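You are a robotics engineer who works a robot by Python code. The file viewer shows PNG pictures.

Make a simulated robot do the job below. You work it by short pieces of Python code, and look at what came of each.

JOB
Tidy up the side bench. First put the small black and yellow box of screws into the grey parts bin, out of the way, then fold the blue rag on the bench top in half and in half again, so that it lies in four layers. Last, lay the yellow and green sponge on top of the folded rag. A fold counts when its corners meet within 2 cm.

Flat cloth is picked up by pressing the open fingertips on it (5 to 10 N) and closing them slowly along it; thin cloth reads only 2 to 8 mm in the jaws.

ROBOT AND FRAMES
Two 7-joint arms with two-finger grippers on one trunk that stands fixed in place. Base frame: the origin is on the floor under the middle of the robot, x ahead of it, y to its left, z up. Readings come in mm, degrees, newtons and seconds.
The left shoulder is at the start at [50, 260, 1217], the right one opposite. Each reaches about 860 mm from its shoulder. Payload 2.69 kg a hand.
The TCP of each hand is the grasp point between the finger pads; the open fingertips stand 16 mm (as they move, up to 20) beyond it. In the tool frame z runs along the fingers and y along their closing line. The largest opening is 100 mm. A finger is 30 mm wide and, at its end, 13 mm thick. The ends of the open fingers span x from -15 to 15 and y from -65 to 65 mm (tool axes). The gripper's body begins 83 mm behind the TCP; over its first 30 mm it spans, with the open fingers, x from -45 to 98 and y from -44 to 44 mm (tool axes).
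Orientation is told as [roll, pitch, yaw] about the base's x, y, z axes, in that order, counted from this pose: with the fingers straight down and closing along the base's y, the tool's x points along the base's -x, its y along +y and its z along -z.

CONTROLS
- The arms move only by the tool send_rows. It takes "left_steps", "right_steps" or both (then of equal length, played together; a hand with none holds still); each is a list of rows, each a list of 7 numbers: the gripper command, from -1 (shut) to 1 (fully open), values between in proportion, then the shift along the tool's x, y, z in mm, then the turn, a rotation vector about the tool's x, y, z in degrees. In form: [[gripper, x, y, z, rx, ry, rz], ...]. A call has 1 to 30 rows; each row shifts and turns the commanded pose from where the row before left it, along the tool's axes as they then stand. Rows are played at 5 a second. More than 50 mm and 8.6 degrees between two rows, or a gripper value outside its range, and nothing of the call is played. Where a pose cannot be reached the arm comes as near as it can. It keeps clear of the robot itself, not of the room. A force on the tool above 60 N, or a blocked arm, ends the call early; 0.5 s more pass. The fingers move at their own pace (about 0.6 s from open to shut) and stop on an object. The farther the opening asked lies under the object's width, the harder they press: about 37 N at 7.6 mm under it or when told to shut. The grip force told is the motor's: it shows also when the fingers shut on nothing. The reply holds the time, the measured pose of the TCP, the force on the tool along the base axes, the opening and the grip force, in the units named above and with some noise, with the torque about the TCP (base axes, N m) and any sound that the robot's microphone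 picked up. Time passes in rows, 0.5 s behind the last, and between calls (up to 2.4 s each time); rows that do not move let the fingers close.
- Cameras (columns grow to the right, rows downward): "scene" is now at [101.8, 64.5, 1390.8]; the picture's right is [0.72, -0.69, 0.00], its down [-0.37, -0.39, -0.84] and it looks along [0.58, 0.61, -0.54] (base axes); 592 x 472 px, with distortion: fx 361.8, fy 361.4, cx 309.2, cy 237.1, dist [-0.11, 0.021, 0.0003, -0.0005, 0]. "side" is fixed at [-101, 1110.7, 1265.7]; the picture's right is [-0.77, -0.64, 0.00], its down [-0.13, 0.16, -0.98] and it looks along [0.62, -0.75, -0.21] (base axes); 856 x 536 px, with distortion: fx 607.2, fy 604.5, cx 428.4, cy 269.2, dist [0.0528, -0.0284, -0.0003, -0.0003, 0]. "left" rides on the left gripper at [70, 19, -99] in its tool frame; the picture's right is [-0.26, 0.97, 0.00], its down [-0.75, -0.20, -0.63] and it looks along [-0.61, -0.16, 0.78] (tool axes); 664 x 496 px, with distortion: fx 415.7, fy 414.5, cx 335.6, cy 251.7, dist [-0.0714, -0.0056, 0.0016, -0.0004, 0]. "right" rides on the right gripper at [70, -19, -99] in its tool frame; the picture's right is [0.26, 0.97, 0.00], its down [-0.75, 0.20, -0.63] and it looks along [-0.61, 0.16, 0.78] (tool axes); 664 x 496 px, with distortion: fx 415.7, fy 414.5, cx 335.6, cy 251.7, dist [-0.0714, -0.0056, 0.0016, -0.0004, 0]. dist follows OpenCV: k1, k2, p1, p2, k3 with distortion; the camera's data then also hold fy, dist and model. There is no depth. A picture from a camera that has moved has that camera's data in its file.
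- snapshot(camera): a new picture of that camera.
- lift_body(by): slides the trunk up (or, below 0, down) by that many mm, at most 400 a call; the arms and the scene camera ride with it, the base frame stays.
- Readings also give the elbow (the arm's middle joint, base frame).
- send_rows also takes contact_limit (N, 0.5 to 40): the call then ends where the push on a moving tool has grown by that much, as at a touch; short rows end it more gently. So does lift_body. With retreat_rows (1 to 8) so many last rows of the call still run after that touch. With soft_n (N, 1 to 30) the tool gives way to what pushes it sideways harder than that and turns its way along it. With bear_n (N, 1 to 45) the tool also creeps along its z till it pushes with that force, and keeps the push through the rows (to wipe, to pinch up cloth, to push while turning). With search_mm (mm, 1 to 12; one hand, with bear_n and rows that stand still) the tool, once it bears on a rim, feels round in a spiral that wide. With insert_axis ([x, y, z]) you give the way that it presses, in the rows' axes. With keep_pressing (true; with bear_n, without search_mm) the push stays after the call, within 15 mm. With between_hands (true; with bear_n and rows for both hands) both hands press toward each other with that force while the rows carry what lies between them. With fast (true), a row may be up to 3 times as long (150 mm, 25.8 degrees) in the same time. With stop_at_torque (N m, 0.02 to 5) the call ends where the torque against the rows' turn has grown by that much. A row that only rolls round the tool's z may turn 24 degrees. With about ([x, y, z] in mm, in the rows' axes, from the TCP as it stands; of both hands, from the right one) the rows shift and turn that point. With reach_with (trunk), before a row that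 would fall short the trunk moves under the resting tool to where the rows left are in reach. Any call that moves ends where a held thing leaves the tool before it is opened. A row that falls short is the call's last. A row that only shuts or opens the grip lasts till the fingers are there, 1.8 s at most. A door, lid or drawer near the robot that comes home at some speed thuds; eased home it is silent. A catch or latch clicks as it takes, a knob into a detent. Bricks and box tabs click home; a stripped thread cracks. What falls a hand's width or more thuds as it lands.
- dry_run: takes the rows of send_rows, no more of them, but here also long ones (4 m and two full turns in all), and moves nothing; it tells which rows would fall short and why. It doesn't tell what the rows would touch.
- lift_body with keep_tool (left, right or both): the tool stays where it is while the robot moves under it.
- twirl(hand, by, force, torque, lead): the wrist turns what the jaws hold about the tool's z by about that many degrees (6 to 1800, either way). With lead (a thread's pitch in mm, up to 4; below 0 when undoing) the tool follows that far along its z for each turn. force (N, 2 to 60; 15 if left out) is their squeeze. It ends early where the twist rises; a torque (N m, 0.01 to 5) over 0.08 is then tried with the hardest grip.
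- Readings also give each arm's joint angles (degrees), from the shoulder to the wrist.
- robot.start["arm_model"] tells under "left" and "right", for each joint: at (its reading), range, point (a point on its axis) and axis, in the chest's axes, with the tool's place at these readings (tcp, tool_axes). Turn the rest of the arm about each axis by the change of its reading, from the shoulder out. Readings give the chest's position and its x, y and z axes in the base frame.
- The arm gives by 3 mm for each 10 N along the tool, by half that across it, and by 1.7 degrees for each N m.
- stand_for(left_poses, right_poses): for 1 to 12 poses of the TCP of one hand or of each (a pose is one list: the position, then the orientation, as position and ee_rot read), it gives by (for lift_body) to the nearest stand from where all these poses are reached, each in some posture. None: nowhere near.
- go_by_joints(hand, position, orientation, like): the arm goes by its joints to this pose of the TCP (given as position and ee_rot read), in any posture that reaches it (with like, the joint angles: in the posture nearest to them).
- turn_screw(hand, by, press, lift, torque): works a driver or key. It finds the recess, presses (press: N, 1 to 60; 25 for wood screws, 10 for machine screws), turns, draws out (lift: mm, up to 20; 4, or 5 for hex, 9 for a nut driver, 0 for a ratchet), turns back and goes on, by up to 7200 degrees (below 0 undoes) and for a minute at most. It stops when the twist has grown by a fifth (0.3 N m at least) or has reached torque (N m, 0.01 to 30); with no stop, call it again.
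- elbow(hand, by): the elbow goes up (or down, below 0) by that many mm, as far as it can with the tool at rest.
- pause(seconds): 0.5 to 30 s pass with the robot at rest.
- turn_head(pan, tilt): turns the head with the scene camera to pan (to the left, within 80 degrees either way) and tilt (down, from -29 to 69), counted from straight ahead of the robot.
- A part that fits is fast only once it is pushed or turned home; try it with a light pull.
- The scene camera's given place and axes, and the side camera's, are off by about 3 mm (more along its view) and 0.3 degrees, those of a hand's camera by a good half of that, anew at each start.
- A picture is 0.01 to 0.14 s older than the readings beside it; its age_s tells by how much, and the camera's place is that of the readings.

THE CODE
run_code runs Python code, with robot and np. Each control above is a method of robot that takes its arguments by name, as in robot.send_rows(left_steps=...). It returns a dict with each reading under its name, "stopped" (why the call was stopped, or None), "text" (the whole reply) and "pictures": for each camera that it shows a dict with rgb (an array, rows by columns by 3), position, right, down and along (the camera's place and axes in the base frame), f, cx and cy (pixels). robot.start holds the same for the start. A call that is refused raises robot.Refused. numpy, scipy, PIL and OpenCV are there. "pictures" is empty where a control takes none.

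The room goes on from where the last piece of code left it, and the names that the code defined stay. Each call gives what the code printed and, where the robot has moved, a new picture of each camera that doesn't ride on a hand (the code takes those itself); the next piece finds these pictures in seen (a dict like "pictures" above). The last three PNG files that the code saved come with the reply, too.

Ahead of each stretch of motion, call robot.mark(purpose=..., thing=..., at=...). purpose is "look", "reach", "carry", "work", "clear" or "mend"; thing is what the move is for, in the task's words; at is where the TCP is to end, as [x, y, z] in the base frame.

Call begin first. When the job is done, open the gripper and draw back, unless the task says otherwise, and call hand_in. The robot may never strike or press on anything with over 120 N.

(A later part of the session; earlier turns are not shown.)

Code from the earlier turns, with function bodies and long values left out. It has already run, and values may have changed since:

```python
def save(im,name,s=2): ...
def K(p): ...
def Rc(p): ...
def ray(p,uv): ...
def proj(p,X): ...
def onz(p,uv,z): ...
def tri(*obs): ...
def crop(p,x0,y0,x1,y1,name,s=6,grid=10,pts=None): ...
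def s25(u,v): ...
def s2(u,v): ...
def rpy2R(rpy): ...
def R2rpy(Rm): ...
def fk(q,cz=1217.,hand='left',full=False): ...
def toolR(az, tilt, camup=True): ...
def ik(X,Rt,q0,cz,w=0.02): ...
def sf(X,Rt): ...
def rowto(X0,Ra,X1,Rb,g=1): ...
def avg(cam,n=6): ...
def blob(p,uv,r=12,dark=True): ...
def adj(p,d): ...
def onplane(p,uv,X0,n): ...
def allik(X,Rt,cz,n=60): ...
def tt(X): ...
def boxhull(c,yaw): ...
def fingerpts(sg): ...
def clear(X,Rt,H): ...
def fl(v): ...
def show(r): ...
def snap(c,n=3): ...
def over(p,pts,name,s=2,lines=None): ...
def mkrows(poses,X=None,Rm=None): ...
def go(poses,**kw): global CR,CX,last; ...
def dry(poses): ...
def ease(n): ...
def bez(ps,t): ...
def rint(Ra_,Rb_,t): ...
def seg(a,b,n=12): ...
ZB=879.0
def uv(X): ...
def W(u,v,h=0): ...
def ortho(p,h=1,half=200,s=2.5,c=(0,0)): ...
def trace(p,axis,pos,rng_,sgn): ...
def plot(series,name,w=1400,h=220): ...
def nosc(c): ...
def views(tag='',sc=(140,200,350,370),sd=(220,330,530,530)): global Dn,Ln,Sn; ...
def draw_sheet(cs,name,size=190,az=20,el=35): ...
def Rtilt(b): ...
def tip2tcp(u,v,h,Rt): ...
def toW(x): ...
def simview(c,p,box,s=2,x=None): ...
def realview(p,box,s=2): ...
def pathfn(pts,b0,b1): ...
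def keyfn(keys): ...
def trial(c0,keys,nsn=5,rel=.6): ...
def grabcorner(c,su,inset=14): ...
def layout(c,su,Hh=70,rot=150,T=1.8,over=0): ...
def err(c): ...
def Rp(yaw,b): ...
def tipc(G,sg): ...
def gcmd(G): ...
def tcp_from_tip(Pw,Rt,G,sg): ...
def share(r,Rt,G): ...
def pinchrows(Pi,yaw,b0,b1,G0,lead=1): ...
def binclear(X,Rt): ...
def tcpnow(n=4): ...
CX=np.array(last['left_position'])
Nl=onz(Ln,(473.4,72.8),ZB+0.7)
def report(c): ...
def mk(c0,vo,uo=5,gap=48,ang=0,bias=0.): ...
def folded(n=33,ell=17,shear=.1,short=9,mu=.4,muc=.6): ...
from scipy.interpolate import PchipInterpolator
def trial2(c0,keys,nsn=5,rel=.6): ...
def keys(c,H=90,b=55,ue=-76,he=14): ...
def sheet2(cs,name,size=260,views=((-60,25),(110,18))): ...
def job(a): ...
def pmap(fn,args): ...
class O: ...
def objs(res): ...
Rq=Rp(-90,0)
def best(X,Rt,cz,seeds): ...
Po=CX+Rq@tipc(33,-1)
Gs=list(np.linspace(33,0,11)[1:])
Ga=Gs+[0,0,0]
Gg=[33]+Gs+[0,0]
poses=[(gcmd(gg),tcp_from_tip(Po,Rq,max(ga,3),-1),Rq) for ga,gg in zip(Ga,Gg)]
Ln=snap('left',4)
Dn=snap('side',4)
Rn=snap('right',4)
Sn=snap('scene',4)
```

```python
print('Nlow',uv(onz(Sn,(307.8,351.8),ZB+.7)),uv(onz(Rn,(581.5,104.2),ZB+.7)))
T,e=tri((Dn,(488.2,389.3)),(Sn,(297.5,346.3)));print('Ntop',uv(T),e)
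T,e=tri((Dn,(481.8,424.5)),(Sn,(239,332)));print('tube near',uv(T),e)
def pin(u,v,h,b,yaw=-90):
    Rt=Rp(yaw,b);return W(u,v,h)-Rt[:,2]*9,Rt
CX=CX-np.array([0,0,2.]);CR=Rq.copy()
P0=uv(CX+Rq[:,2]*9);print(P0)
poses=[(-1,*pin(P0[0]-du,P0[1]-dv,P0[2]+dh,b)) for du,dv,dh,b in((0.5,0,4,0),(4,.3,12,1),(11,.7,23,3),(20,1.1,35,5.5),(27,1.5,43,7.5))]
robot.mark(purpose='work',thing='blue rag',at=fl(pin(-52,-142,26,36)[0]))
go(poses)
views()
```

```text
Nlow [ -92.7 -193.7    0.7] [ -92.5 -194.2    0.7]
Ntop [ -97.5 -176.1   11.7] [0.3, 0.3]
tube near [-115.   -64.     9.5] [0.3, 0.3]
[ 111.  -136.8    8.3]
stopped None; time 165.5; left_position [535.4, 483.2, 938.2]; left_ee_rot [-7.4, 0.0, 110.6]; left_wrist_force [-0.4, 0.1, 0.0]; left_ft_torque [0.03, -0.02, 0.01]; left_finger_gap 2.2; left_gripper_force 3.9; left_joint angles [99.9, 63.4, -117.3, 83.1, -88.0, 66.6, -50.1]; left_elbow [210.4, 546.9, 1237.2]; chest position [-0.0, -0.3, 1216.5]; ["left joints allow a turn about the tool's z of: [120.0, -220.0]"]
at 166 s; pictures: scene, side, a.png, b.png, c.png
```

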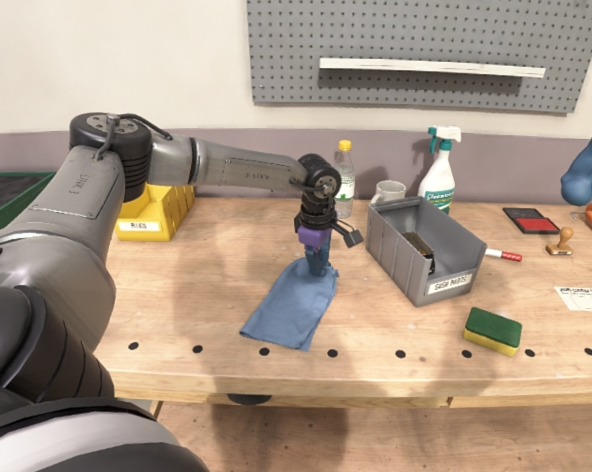

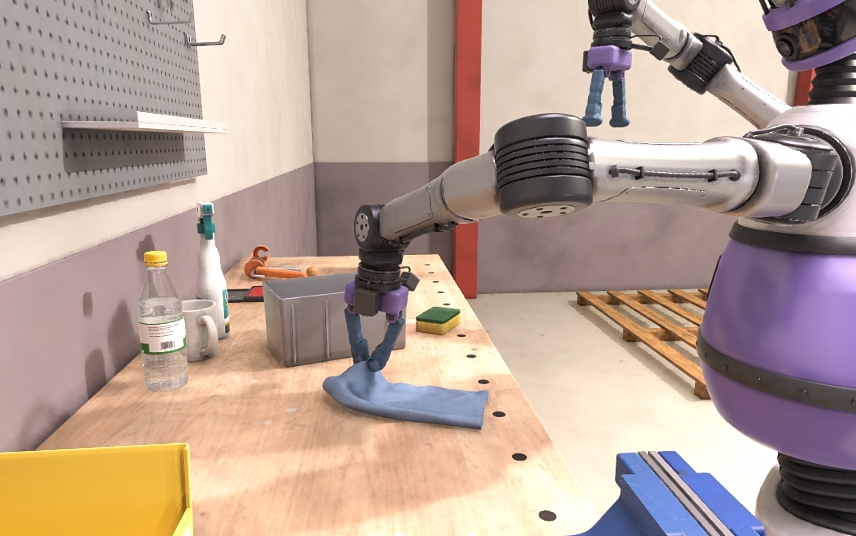

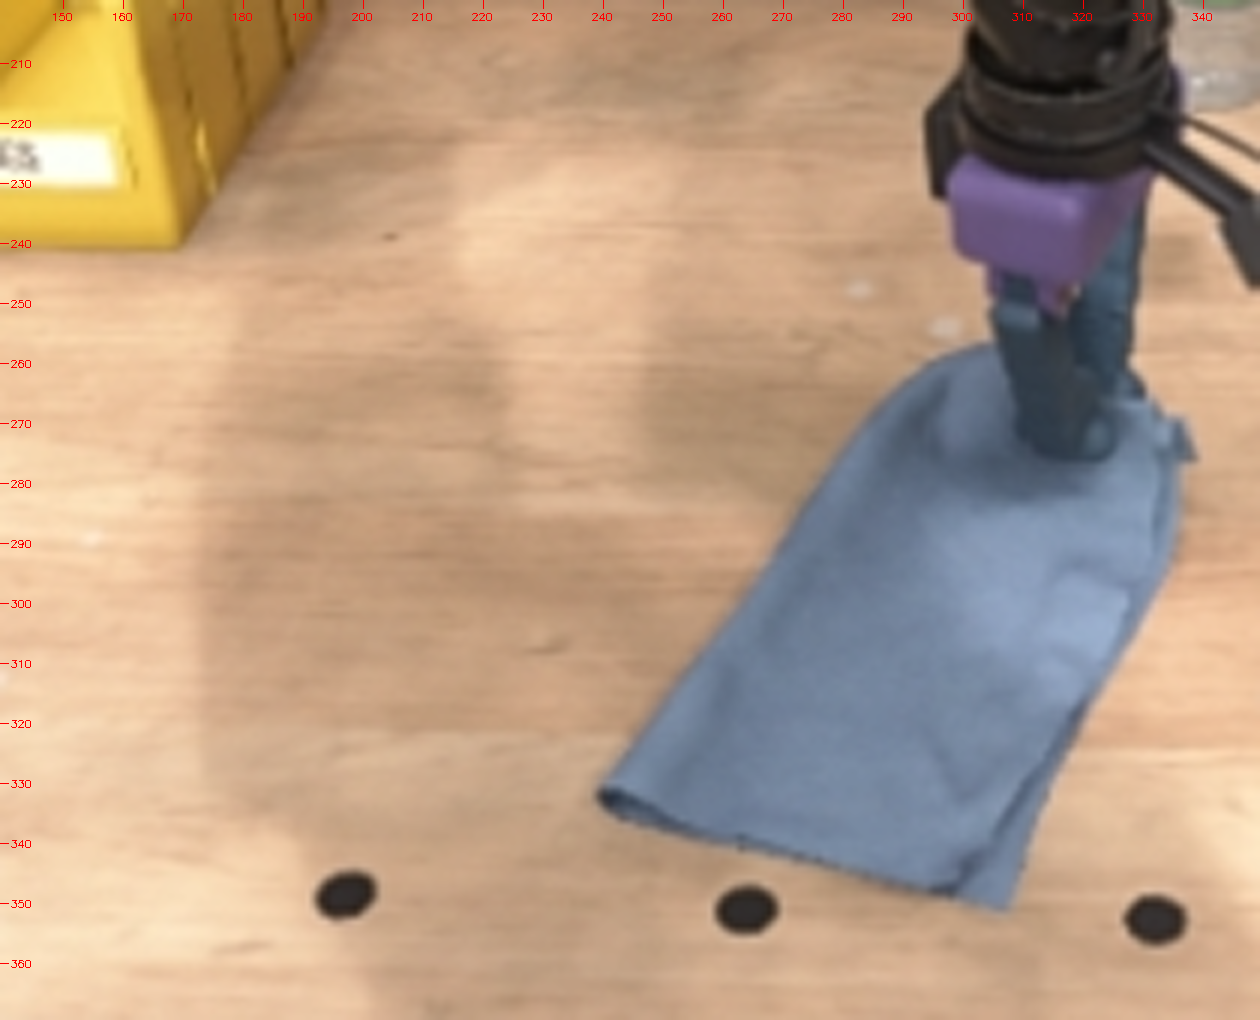

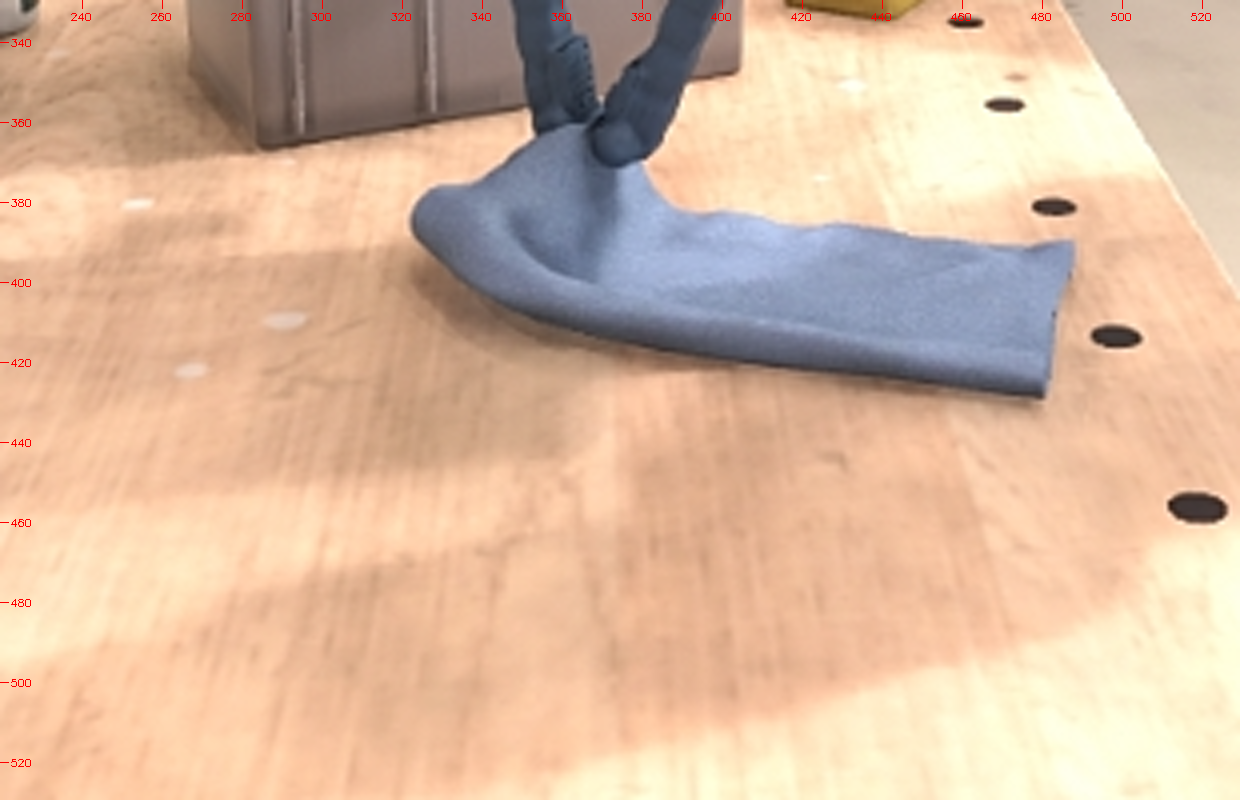

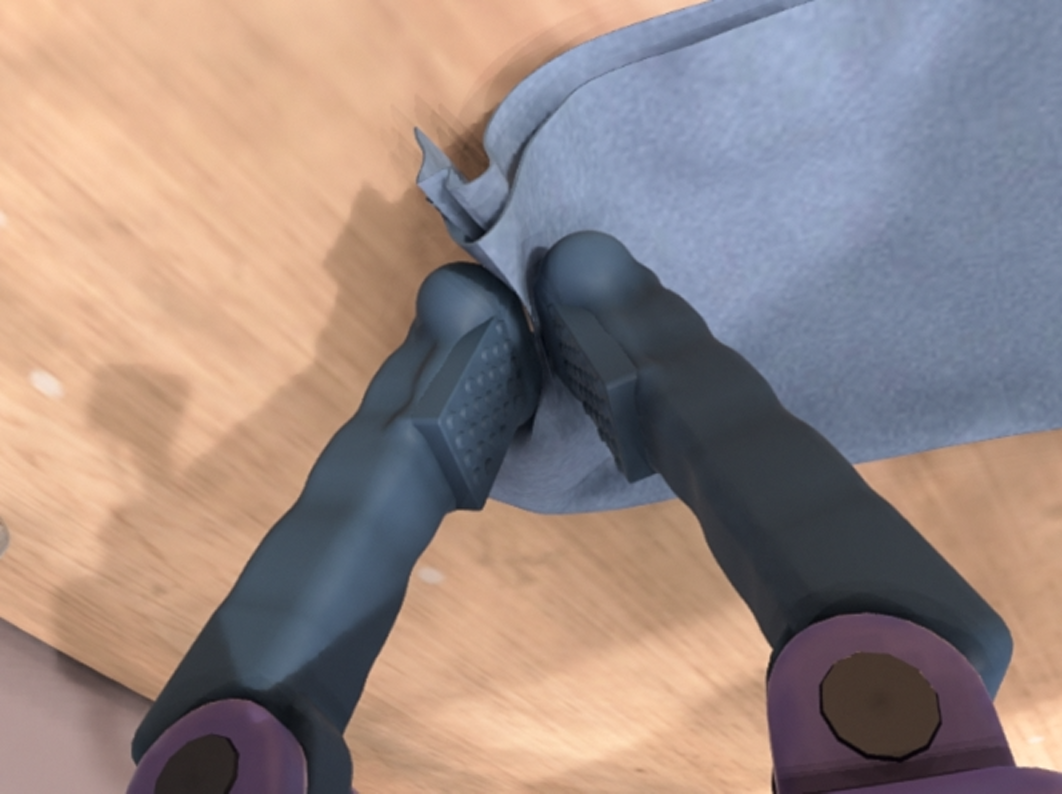

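```python
P1=uv(CX+CR[:,2]*9);print(P1)
K=np.array([(0,P1[0],P1[1],P1[2],7.5,-90),(.25,58,-139.5,73,13,-88.5),(.47,24,-141,86,20,-86),(.68,-16,-143,77,28,-83),(.86,-44,-145,53,34,-81),(1,-57,-146,29,37,-80)])
f=PchipInterpolator(K[:,0],K[:,1:])
ts=.6*ease(14)+.4*np.arange(1,15)/14
poses=[(-1,*pin(*f(t))) for t in ts]
q=np.array(last['left_joint angles'])
for g,X,Rt in poses[1::2]:
    q,e=ik(X,Rt,q,1216.5);print(np.round(q),round(e,1))
txt=robot.dry_run(left_steps=mkrows(poses))['text'];print(txt)
if 'every row is in reach' in txt:
    go(poses)
    views()
```

```text
[  84.  -138.3   51.3]
[ 102.   65. -117.   87.  -91.   67.  -47.] 0.0
[ 104.   69. -117.   95.  -96.   67.  -41.] 0.0
[ 106.   75. -117.  106. -105.   67.  -32.] 0.0
[ 105.   81. -118.  118. -118.   68.  -19.] 0.0
[ 102.   84. -120.  128. -133.   68.   -6.] 0.0
[  98.   84. -124.  132. -145.   69.    4.] 0.0
[  95.   82. -126.  132. -151.   69.   10.] 0.0
every row is in reach
stopped None; time 168.7; left_position [400.8, 424.0, 913.7]; left_ee_rot [-36.9, -0.2, 120.2]; left_wrist_force [0.0, 0.4, 0.2]; left_ft_torque [-0.03, 0.01, -0.03]; left_finger_gap 1.7; left_gripper_force 37.2; left_joint angles [92.8, 83.2, -124.2, 132.3, -152.0, 68.4, 9.5]; left_elbow [104.6, 585.2, 1208.7]; chest position [-0.1, -0.2, 1216.6]; ["left joints allow a turn about the tool's z of: [180.0, -160.0]"]
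at 169 s; pictures: scene, side, a.png, b.png, c.png
```

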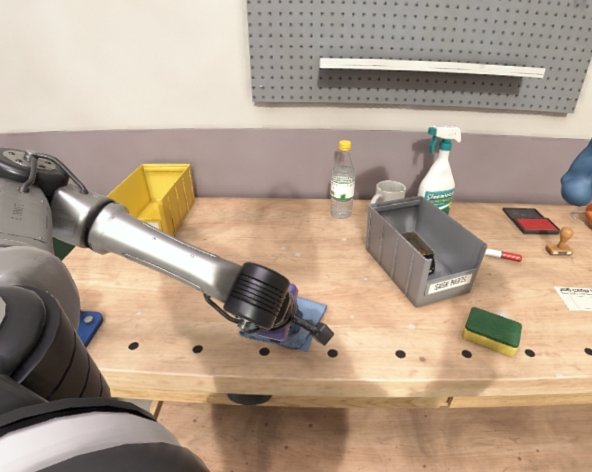

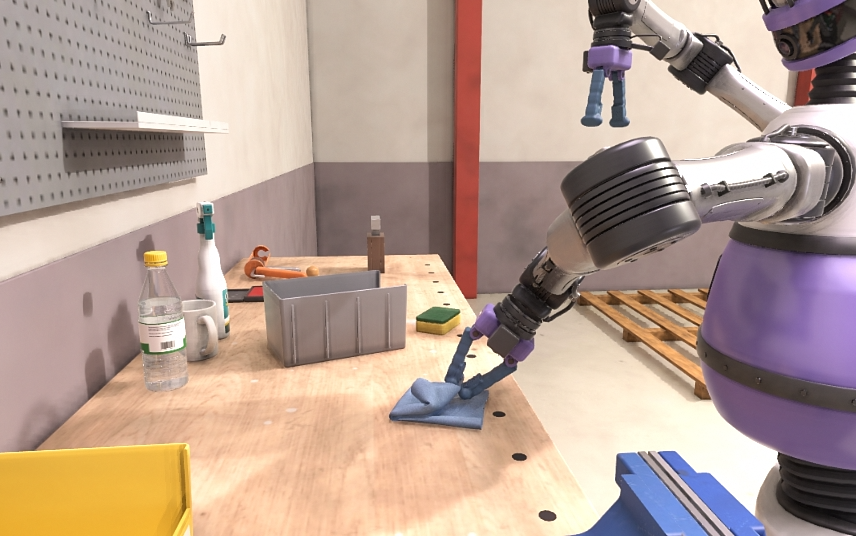

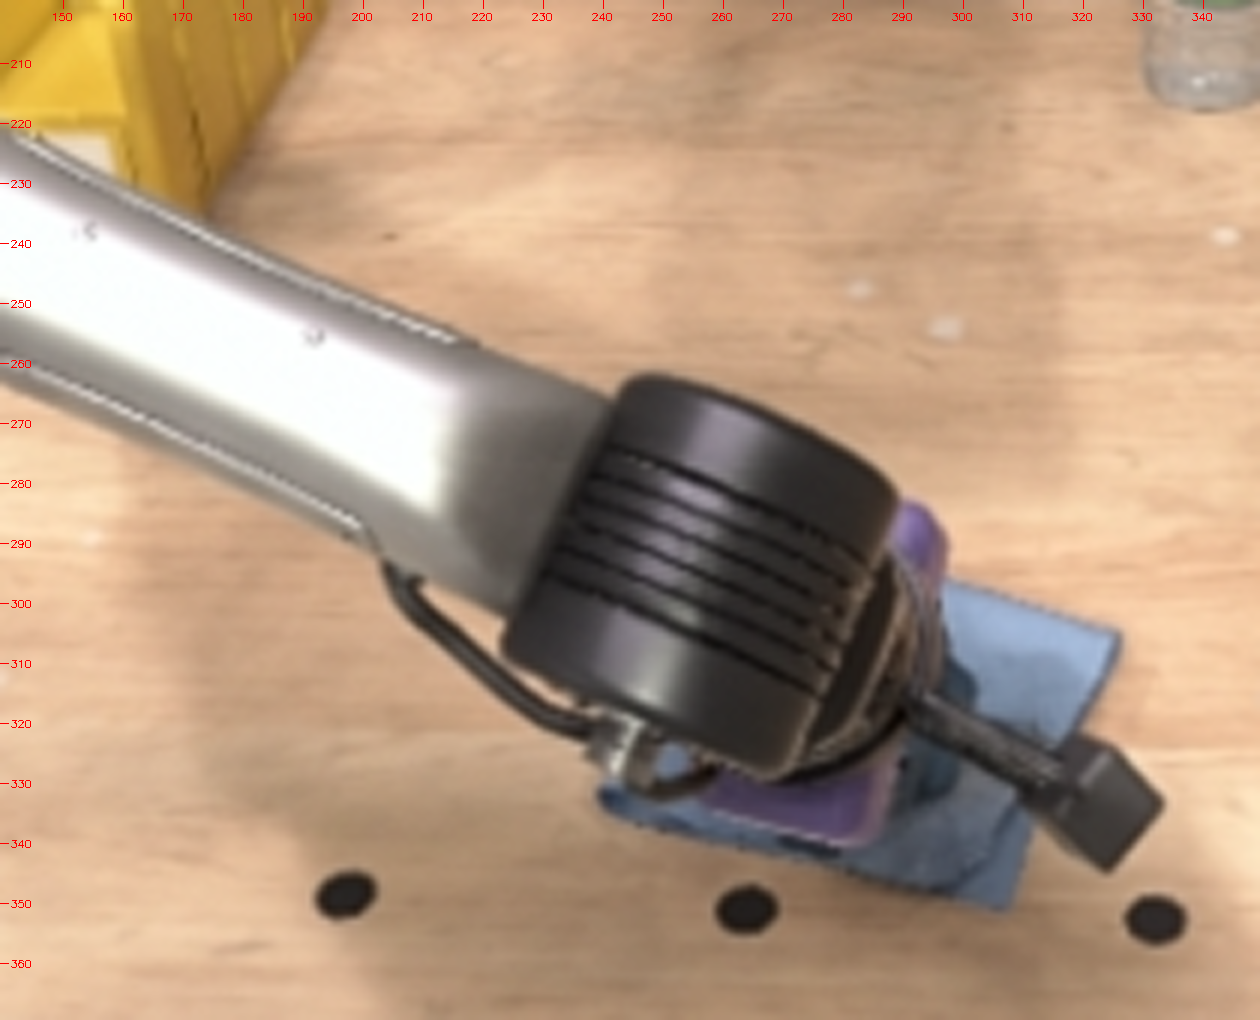

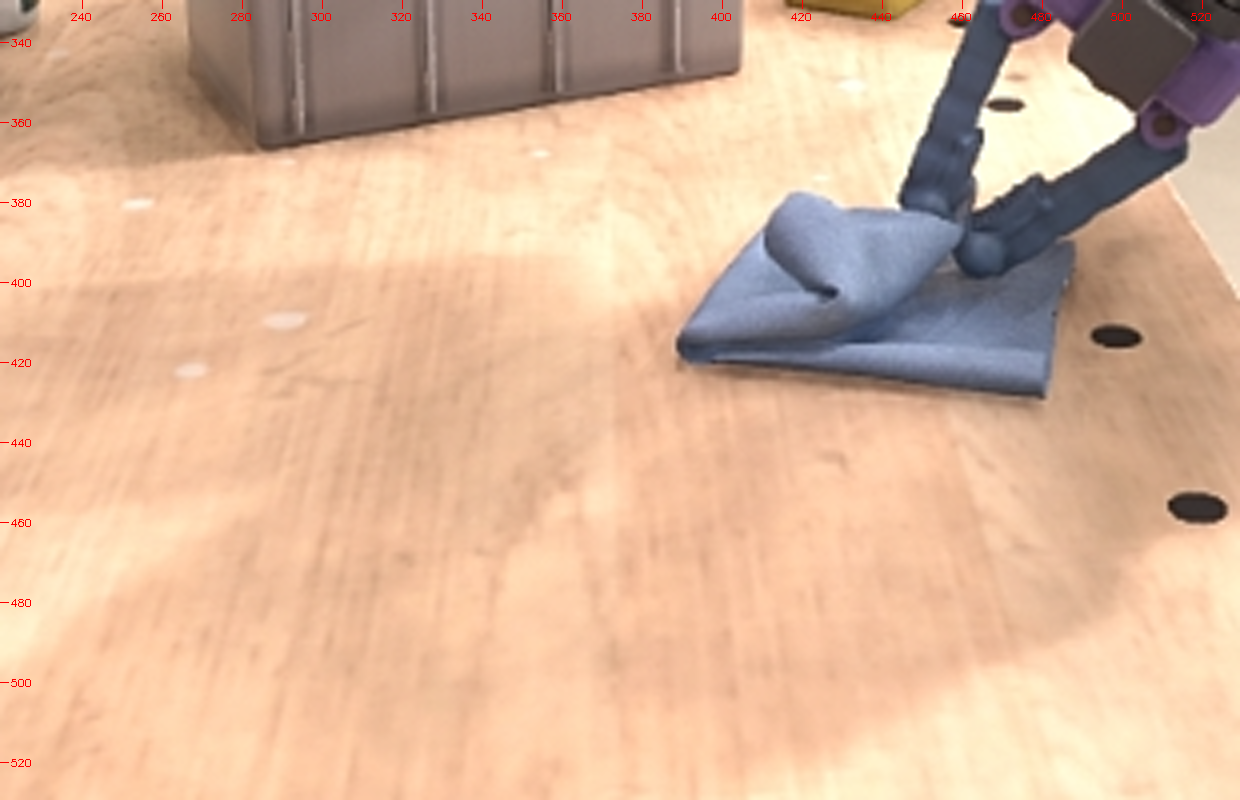

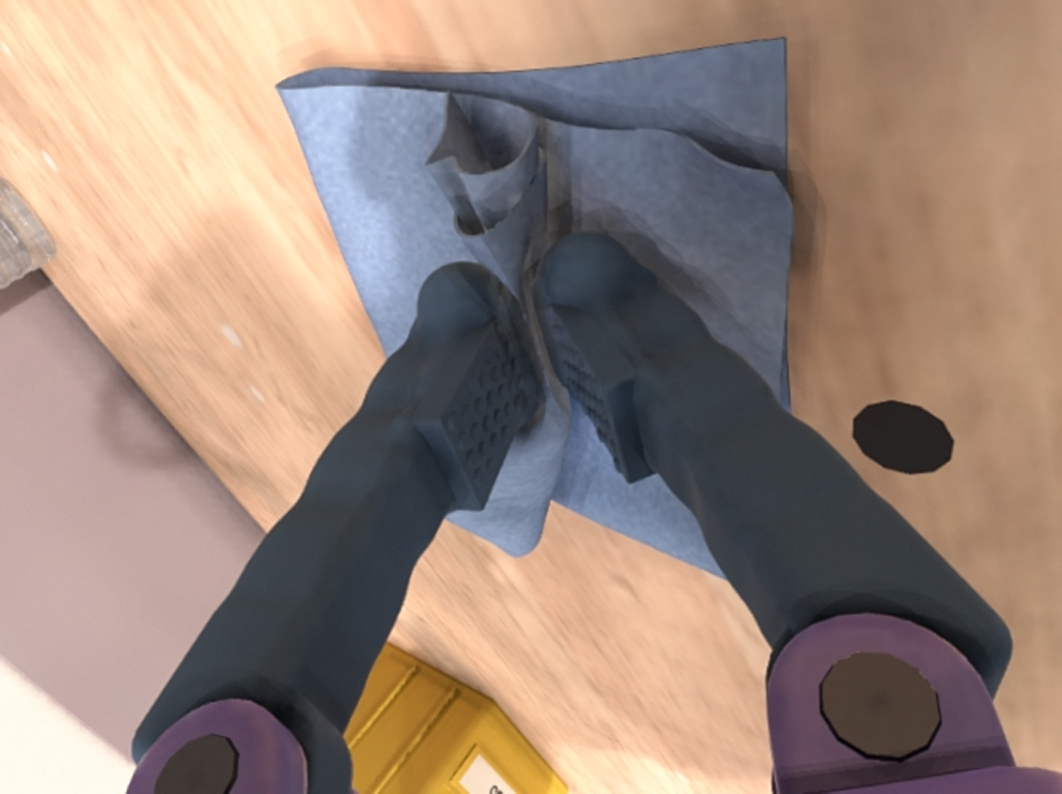

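```python
Ln=snap('left',4);Dn=snap('side',4);Rn=snap('right',4);Sn=snap('scene',3)
crop(Ln,160,10,510,210,'a.png',4,grid=20);crop(Dn,380,365,500,440,'b.png',11);crop(Rn,560,80,664,200,'c.png',8)
```

```text
at 172 s; pictures: a.png, b.png, c.png
```

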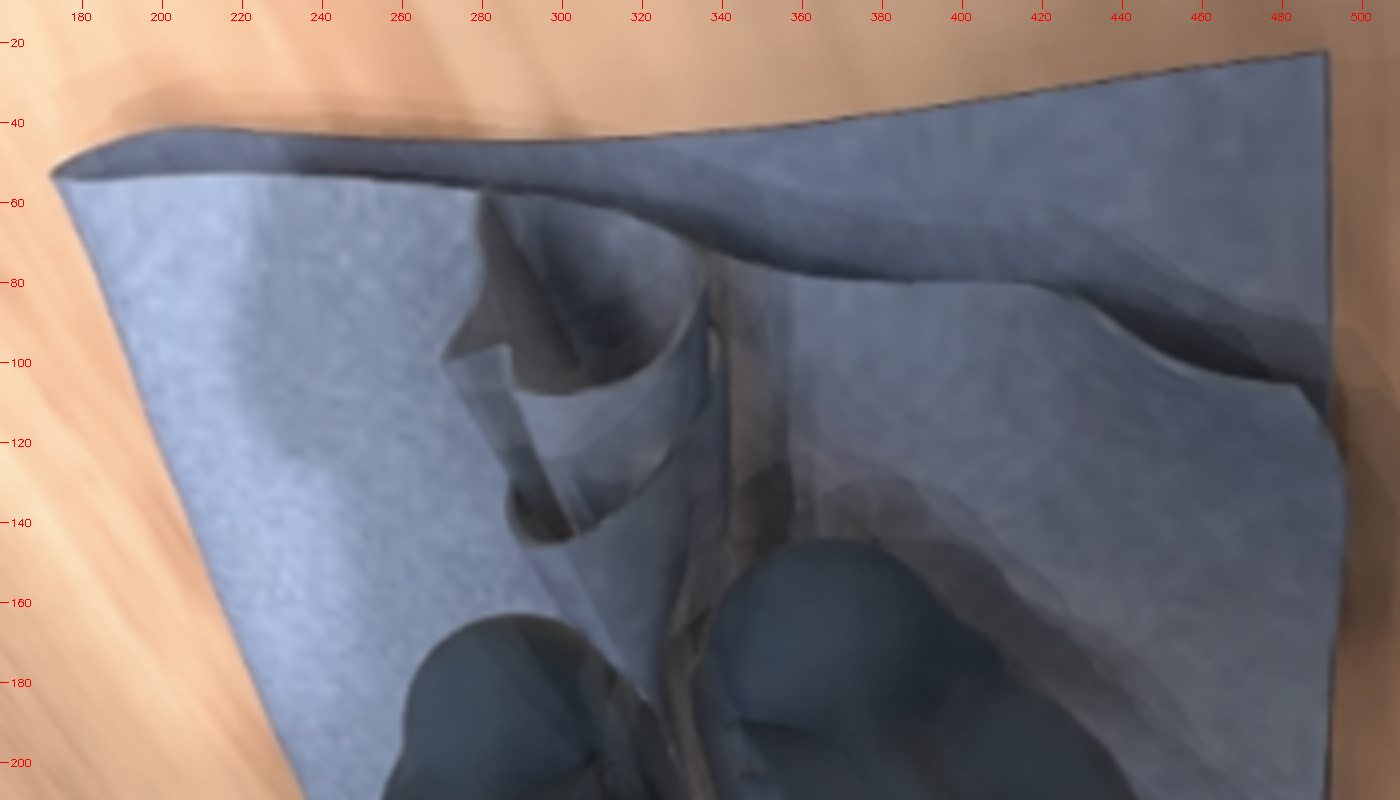

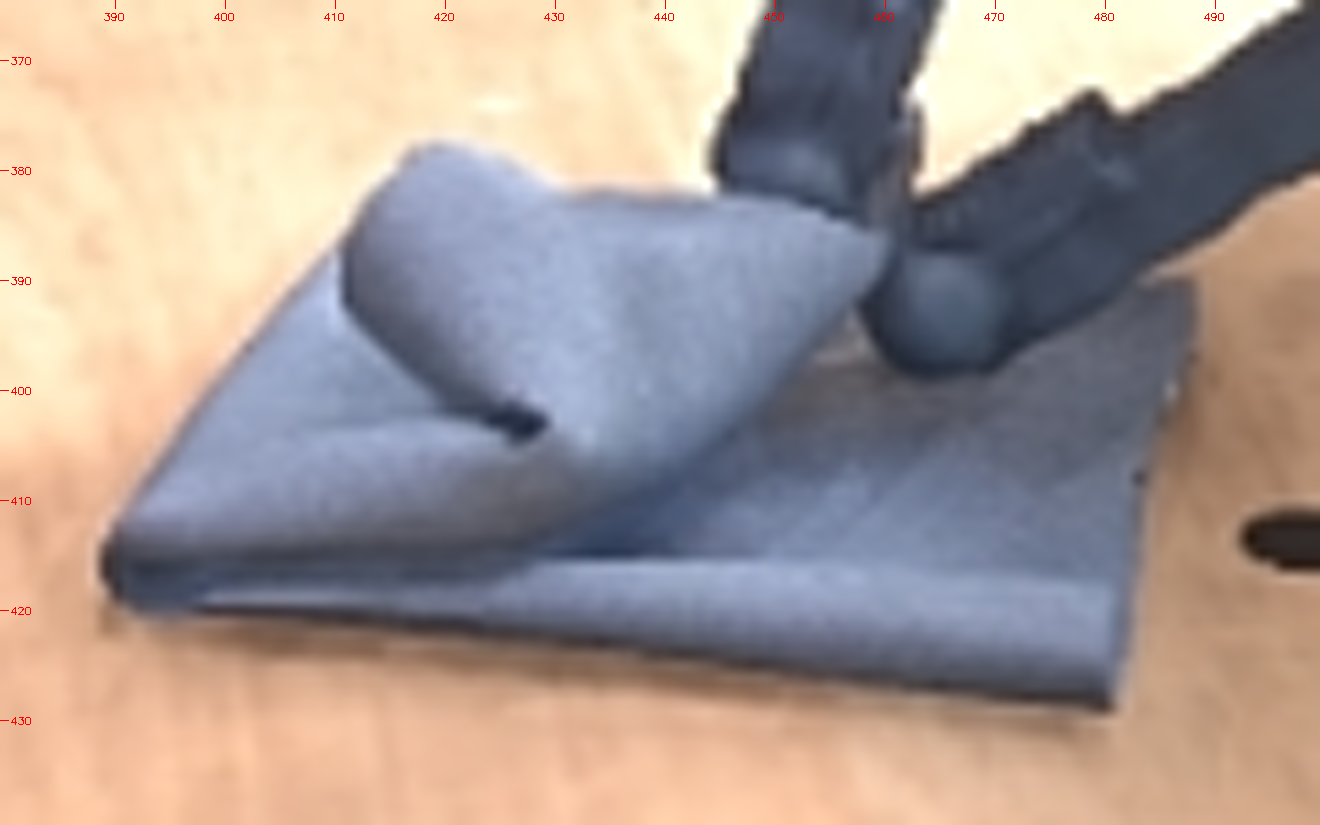

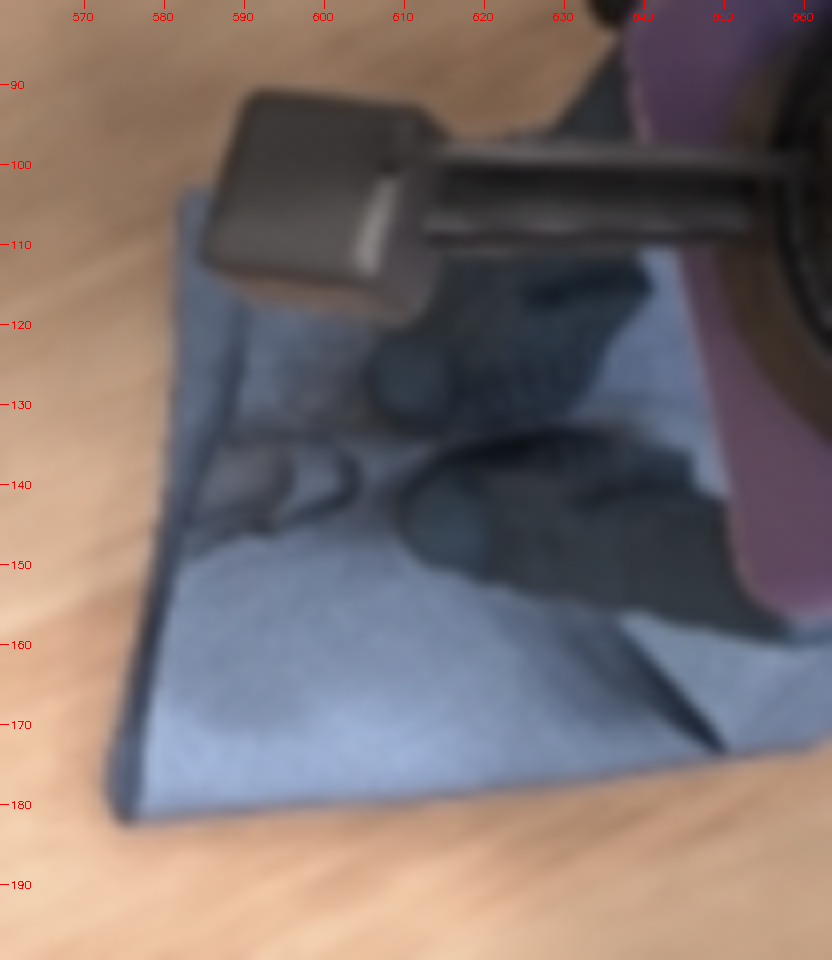

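```python
Nl=onz(Ln,(491.3,22),ZB+.7);print('Nlow',uv(Nl))
A,e=tri((Ln,(172.5,53)),(Rn,(575,182)),(Sn,(326.5,305.5)));print('apex open side',uv(A),e,np.linalg.norm((A-Nl)[:2]))
for h in(6,9,12): print(h,uv(onz(Ln,(172.5,53),ZB+h)),'tube fold',uv(onz(Dn,(388.7,416),ZB+h)))
for p in((210,41),(290,44.5),(380,37)): print('low edge',uv(onz(Ln,p,ZB+1)))
for p in((220,52.5),(280,57),(320,64),(336,73)):
    print('flap edge',[np.round(uv(onz(Ln,p,ZB+h))[:2],1).tolist() for h in(4,8,12,16)])
for p in((380,79.5),(420,80.5),(450,97),(483,105),(496,125)):
    print('top edge',[np.round(uv(onz(Ln,p,ZB+h))[:2],1).tolist() for h in(3,6,9,12)])
# fold line in the right camera
for p in((576,182.3),(610,179.5),(650,173.5),(663,172.3)): print('fold line',uv(onz(Rn,p,ZB+12)))
print('tube end',[np.round(uv(ray(Dn,(415,384))[0]+ray(Dn,(415,384))[1]*t),0).tolist() for t in(820,840,860,880)])
print('tube kink',[np.round(uv(ray(Dn,(428,403))[0]+ray(Dn,(428,403))[1]*t),0).tolist() for t in(820,840,860,880)])
print('pinch',uv(np.array(last['left_position'])+CR[:,2]*9))
save(ortho(Ln,6,90,5.5,(-40,-130)),'a.png',1);save(ortho(Rn,6,90,5.5,(-40,-130)),'b.png',1)
```

```text
Traceback (most recent call last):
  File "code94", line 1, in <module>
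    Nl=onz(Ln,(491.3,22),ZB+.7);print('Nlow',uv(Nl))
  File "code2", line 11, in onz
    o,d=ray(p,uv); return o+d*(z-o[2])/d[2]
        ~~~^^^^^^
  File "code2", line 5, in ray
    n=cv2.undistortPointsIter(np.array([[uv]],float),K(p),np.array(p['dist'],float),None,None,(3,100,1e-9))[0,0]
                                                     ~^^^
TypeError: 'numpy.ndarray' object is not callable
at 172 s; pictures: none, as the robot has not moved
```

```python
def K(p): return np.array([[p['f'],0,p['cx']],[0,p['fy'],p['cy']],[0,0,1.]])
Nl=onz(Ln,(491.3,22),ZB+.7);print('Nlow',uv(Nl))
A,e=tri((Ln,(172.5,53)),(Rn,(575,182)),(Sn,(326.5,305.5)));print('apex open side',uv(A),e,np.linalg.norm((A-Nl)[:2]))
for h in(6,9,12): print(h,uv(onz(Ln,(172.5,53),ZB+h)),'tube fold',uv(onz(Dn,(388.7,416),ZB+h)))
for p in((210,41),(290,44.5),(380,37)): print('low edge',uv(onz(Ln,p,ZB+1)))
for p in((220,52.5),(280,57),(320,64),(336,73)):
    print('flap edge',[np.round(uv(onz(Ln,p,ZB+h))[:2],1).tolist() for h in(4,8,12,16)])
for p in((380,79.5),(420,80.5),(450,97),(483,105),(496,125)):
    print('top edge',[np.round(uv(onz(Ln,p,ZB+h))[:2],1).tolist() for h in(3,6,9,12)])
for p in((576,182.3),(610,179.5),(650,173.5),(663,172.3)): print('fold line',uv(onz(Rn,p,ZB+12)))
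print('tube end',[np.round(uv(ray(Dn,(415,384))[0]+ray(Dn,(415,384))[1]*t),0).tolist() for t in(820,840,860,880)])
print('tube kink',[np.round(uv(ray(Dn,(428,403))[0]+ray(Dn,(428,403))[1]*t),0).tolist() for t in(820,840,860,880)])
print('pinch',uv(np.array(last['left_position'])+CR[:,2]*9))
save(ortho(Ln,6,90,5.5,(-40,-130)),'a.png',1);save(ortho(Rn,6,90,5.5,(-40,-130)),'b.png',1)
```

```text
Nlow [ -91.4 -193.5    0.7]
apex open side [  17.2 -181.7   15.4] [1.2, 0.9, 1.3] 109.1742873289778
6 [  34.7 -175.8    6. ] tube fold [ 15.8 -53.5   6. ]
9 [  29.8 -177.3    9. ] tube fold [ 13.4 -47.7   9. ]
12 [  24.9 -178.9   12. ] tube fold [ 10.9 -41.9  12. ]
low edge [  14.6 -180.2    1. ]
low edge [ -26.5 -182.1    1. ]
low edge [ -60.9 -187.2    1. ]
flap edge [[6.7, -177.6], [1.4, -179.5], [-3.9, -181.4], [-9.2, -183.4]]
flap edge [[-23.8, -178.8], [-27.9, -180.7], [-32.0, -182.6], [-36.1, -184.5]]
flap edge [[-40.5, -178.3], [-43.9, -180.2], [-47.3, -182.1], [-50.7, -184.0]]
flap edge [[-46.3, -176.2], [-49.5, -178.2], [-52.7, -180.2], [-55.9, -182.2]]
top edge [[-61.4, -175.9], [-63.3, -177.4], [-65.2, -178.9], [-67.1, -180.4]]
top edge [[-74.2, -177.5], [-75.7, -179.0], [-77.3, -180.4], [-78.8, -181.8]]
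top edge [[-83.1, -174.3], [-84.4, -175.9], [-85.7, -177.4], [-86.9, -178.9]]
top edge [[-92.3, -173.8], [-93.3, -175.4], [-94.3, -176.9], [-95.3, -178.5]]
top edge [[-96.4, -169.0], [-97.3, -170.7], [-98.1, -172.4], [-99.0, -174.1]]
fold line [  20.3 -178.8   12. ]
fold line [  19.5 -128.3   12. ]
fold line [ 13.6 -68.9  12. ]
fold line [ 12.9 -48.8  12. ]
tube end [[-31.0, -33.0, 68.0], [-25.0, -50.0, 60.0], [-18.0, -68.0, 53.0], [-12.0, -85.0, 45.0]]
tube kink [[-51.0, -30.0, 46.0], [-45.0, -47.0, 37.0], [-39.0, -64.0, 29.0], [-33.0, -81.0, 21.0]]
pinch [ -59.4 -143.4   27.5]
at 172 s; pictures: a.png, b.png
```

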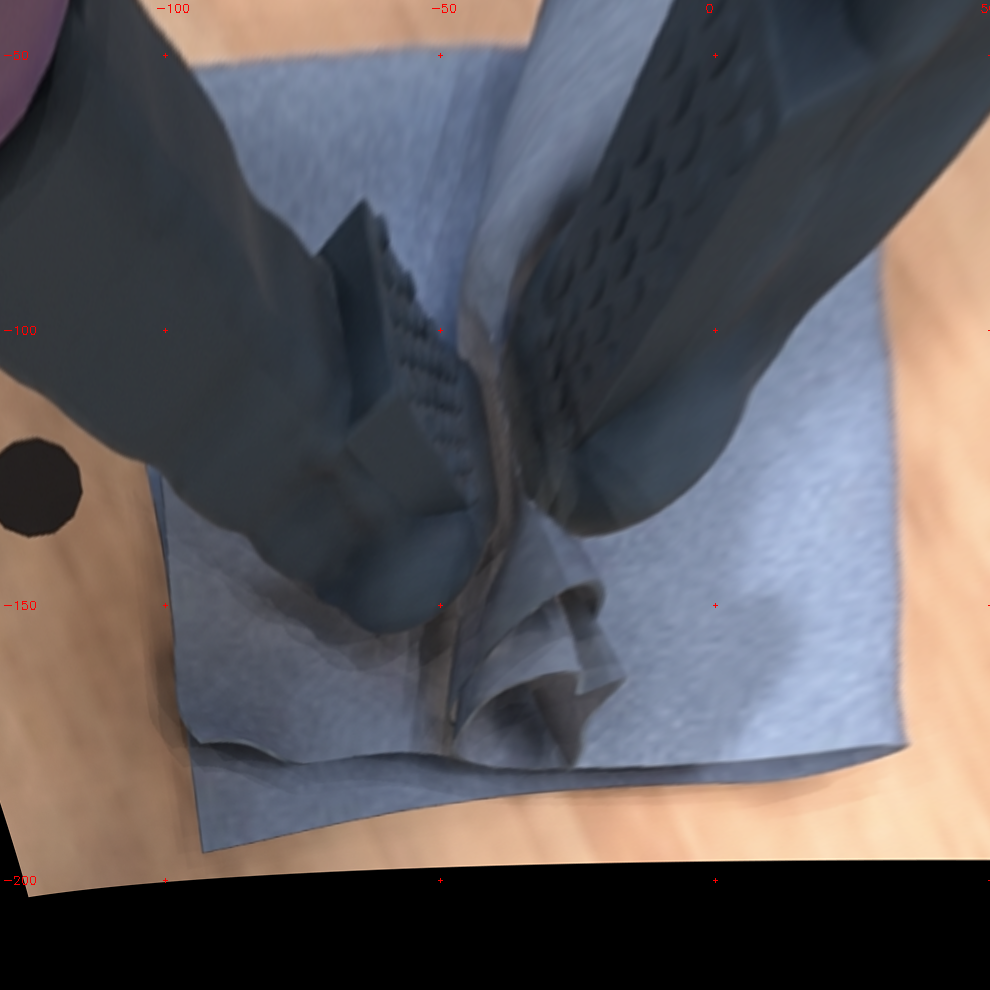

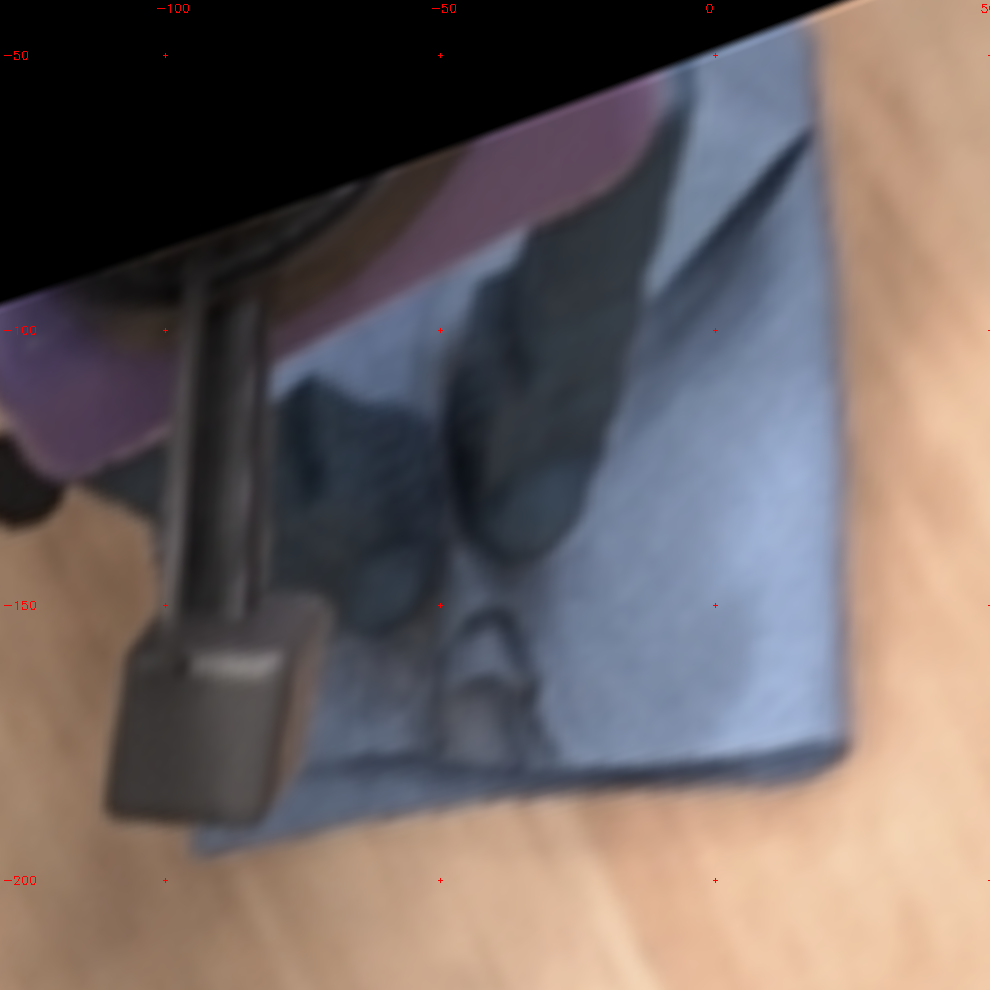

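```python
Pa=uv(CX+CR[:,2]*9);print(Pa)
Pb=Pa+np.array([8,-5,1.5])
poses=[(-1,*pin(*(Pa+(Pb-Pa)*t),37+1.5*t,-80+2*t)) for t in ease(4)]
robot.mark(purpose='work',thing='blue rag',at=fl(poses[-1][1]))
go(poses)
Ln=snap('left',3);Dn=snap('side',3);Rn=snap('right',3);Sn=snap('scene',2)
crop(Ln,160,10,530,210,'a.png',4,grid=20);crop(Dn,380,365,500,440,'b.png',11);crop(Rn,560,80,664,200,'c.png',8)
```

```text
[ -57. -146.   29.]
stopped None; time 173.2; left_position [412.2, 422.3, 915.9]; left_ee_rot [-38.7, -0.2, 122.3]; left_wrist_force [-0.5, -0.8, -0.1]; left_ft_torque [0.02, 0.03, -0.02]; left_finger_gap 1.7; left_gripper_force 37.5; left_joint angles [92.2, 80.2, -123.6, 131.1, -152.9, 70.6, 13.2]; left_elbow [121.2, 583.6, 1209.9]; chest position [0.1, -0.3, 1216.6]; ["left joints allow a turn about the tool's z of: [190.0, -160.0]"]
at 174 s; pictures: scene, side, a.png, b.png, c.png
```

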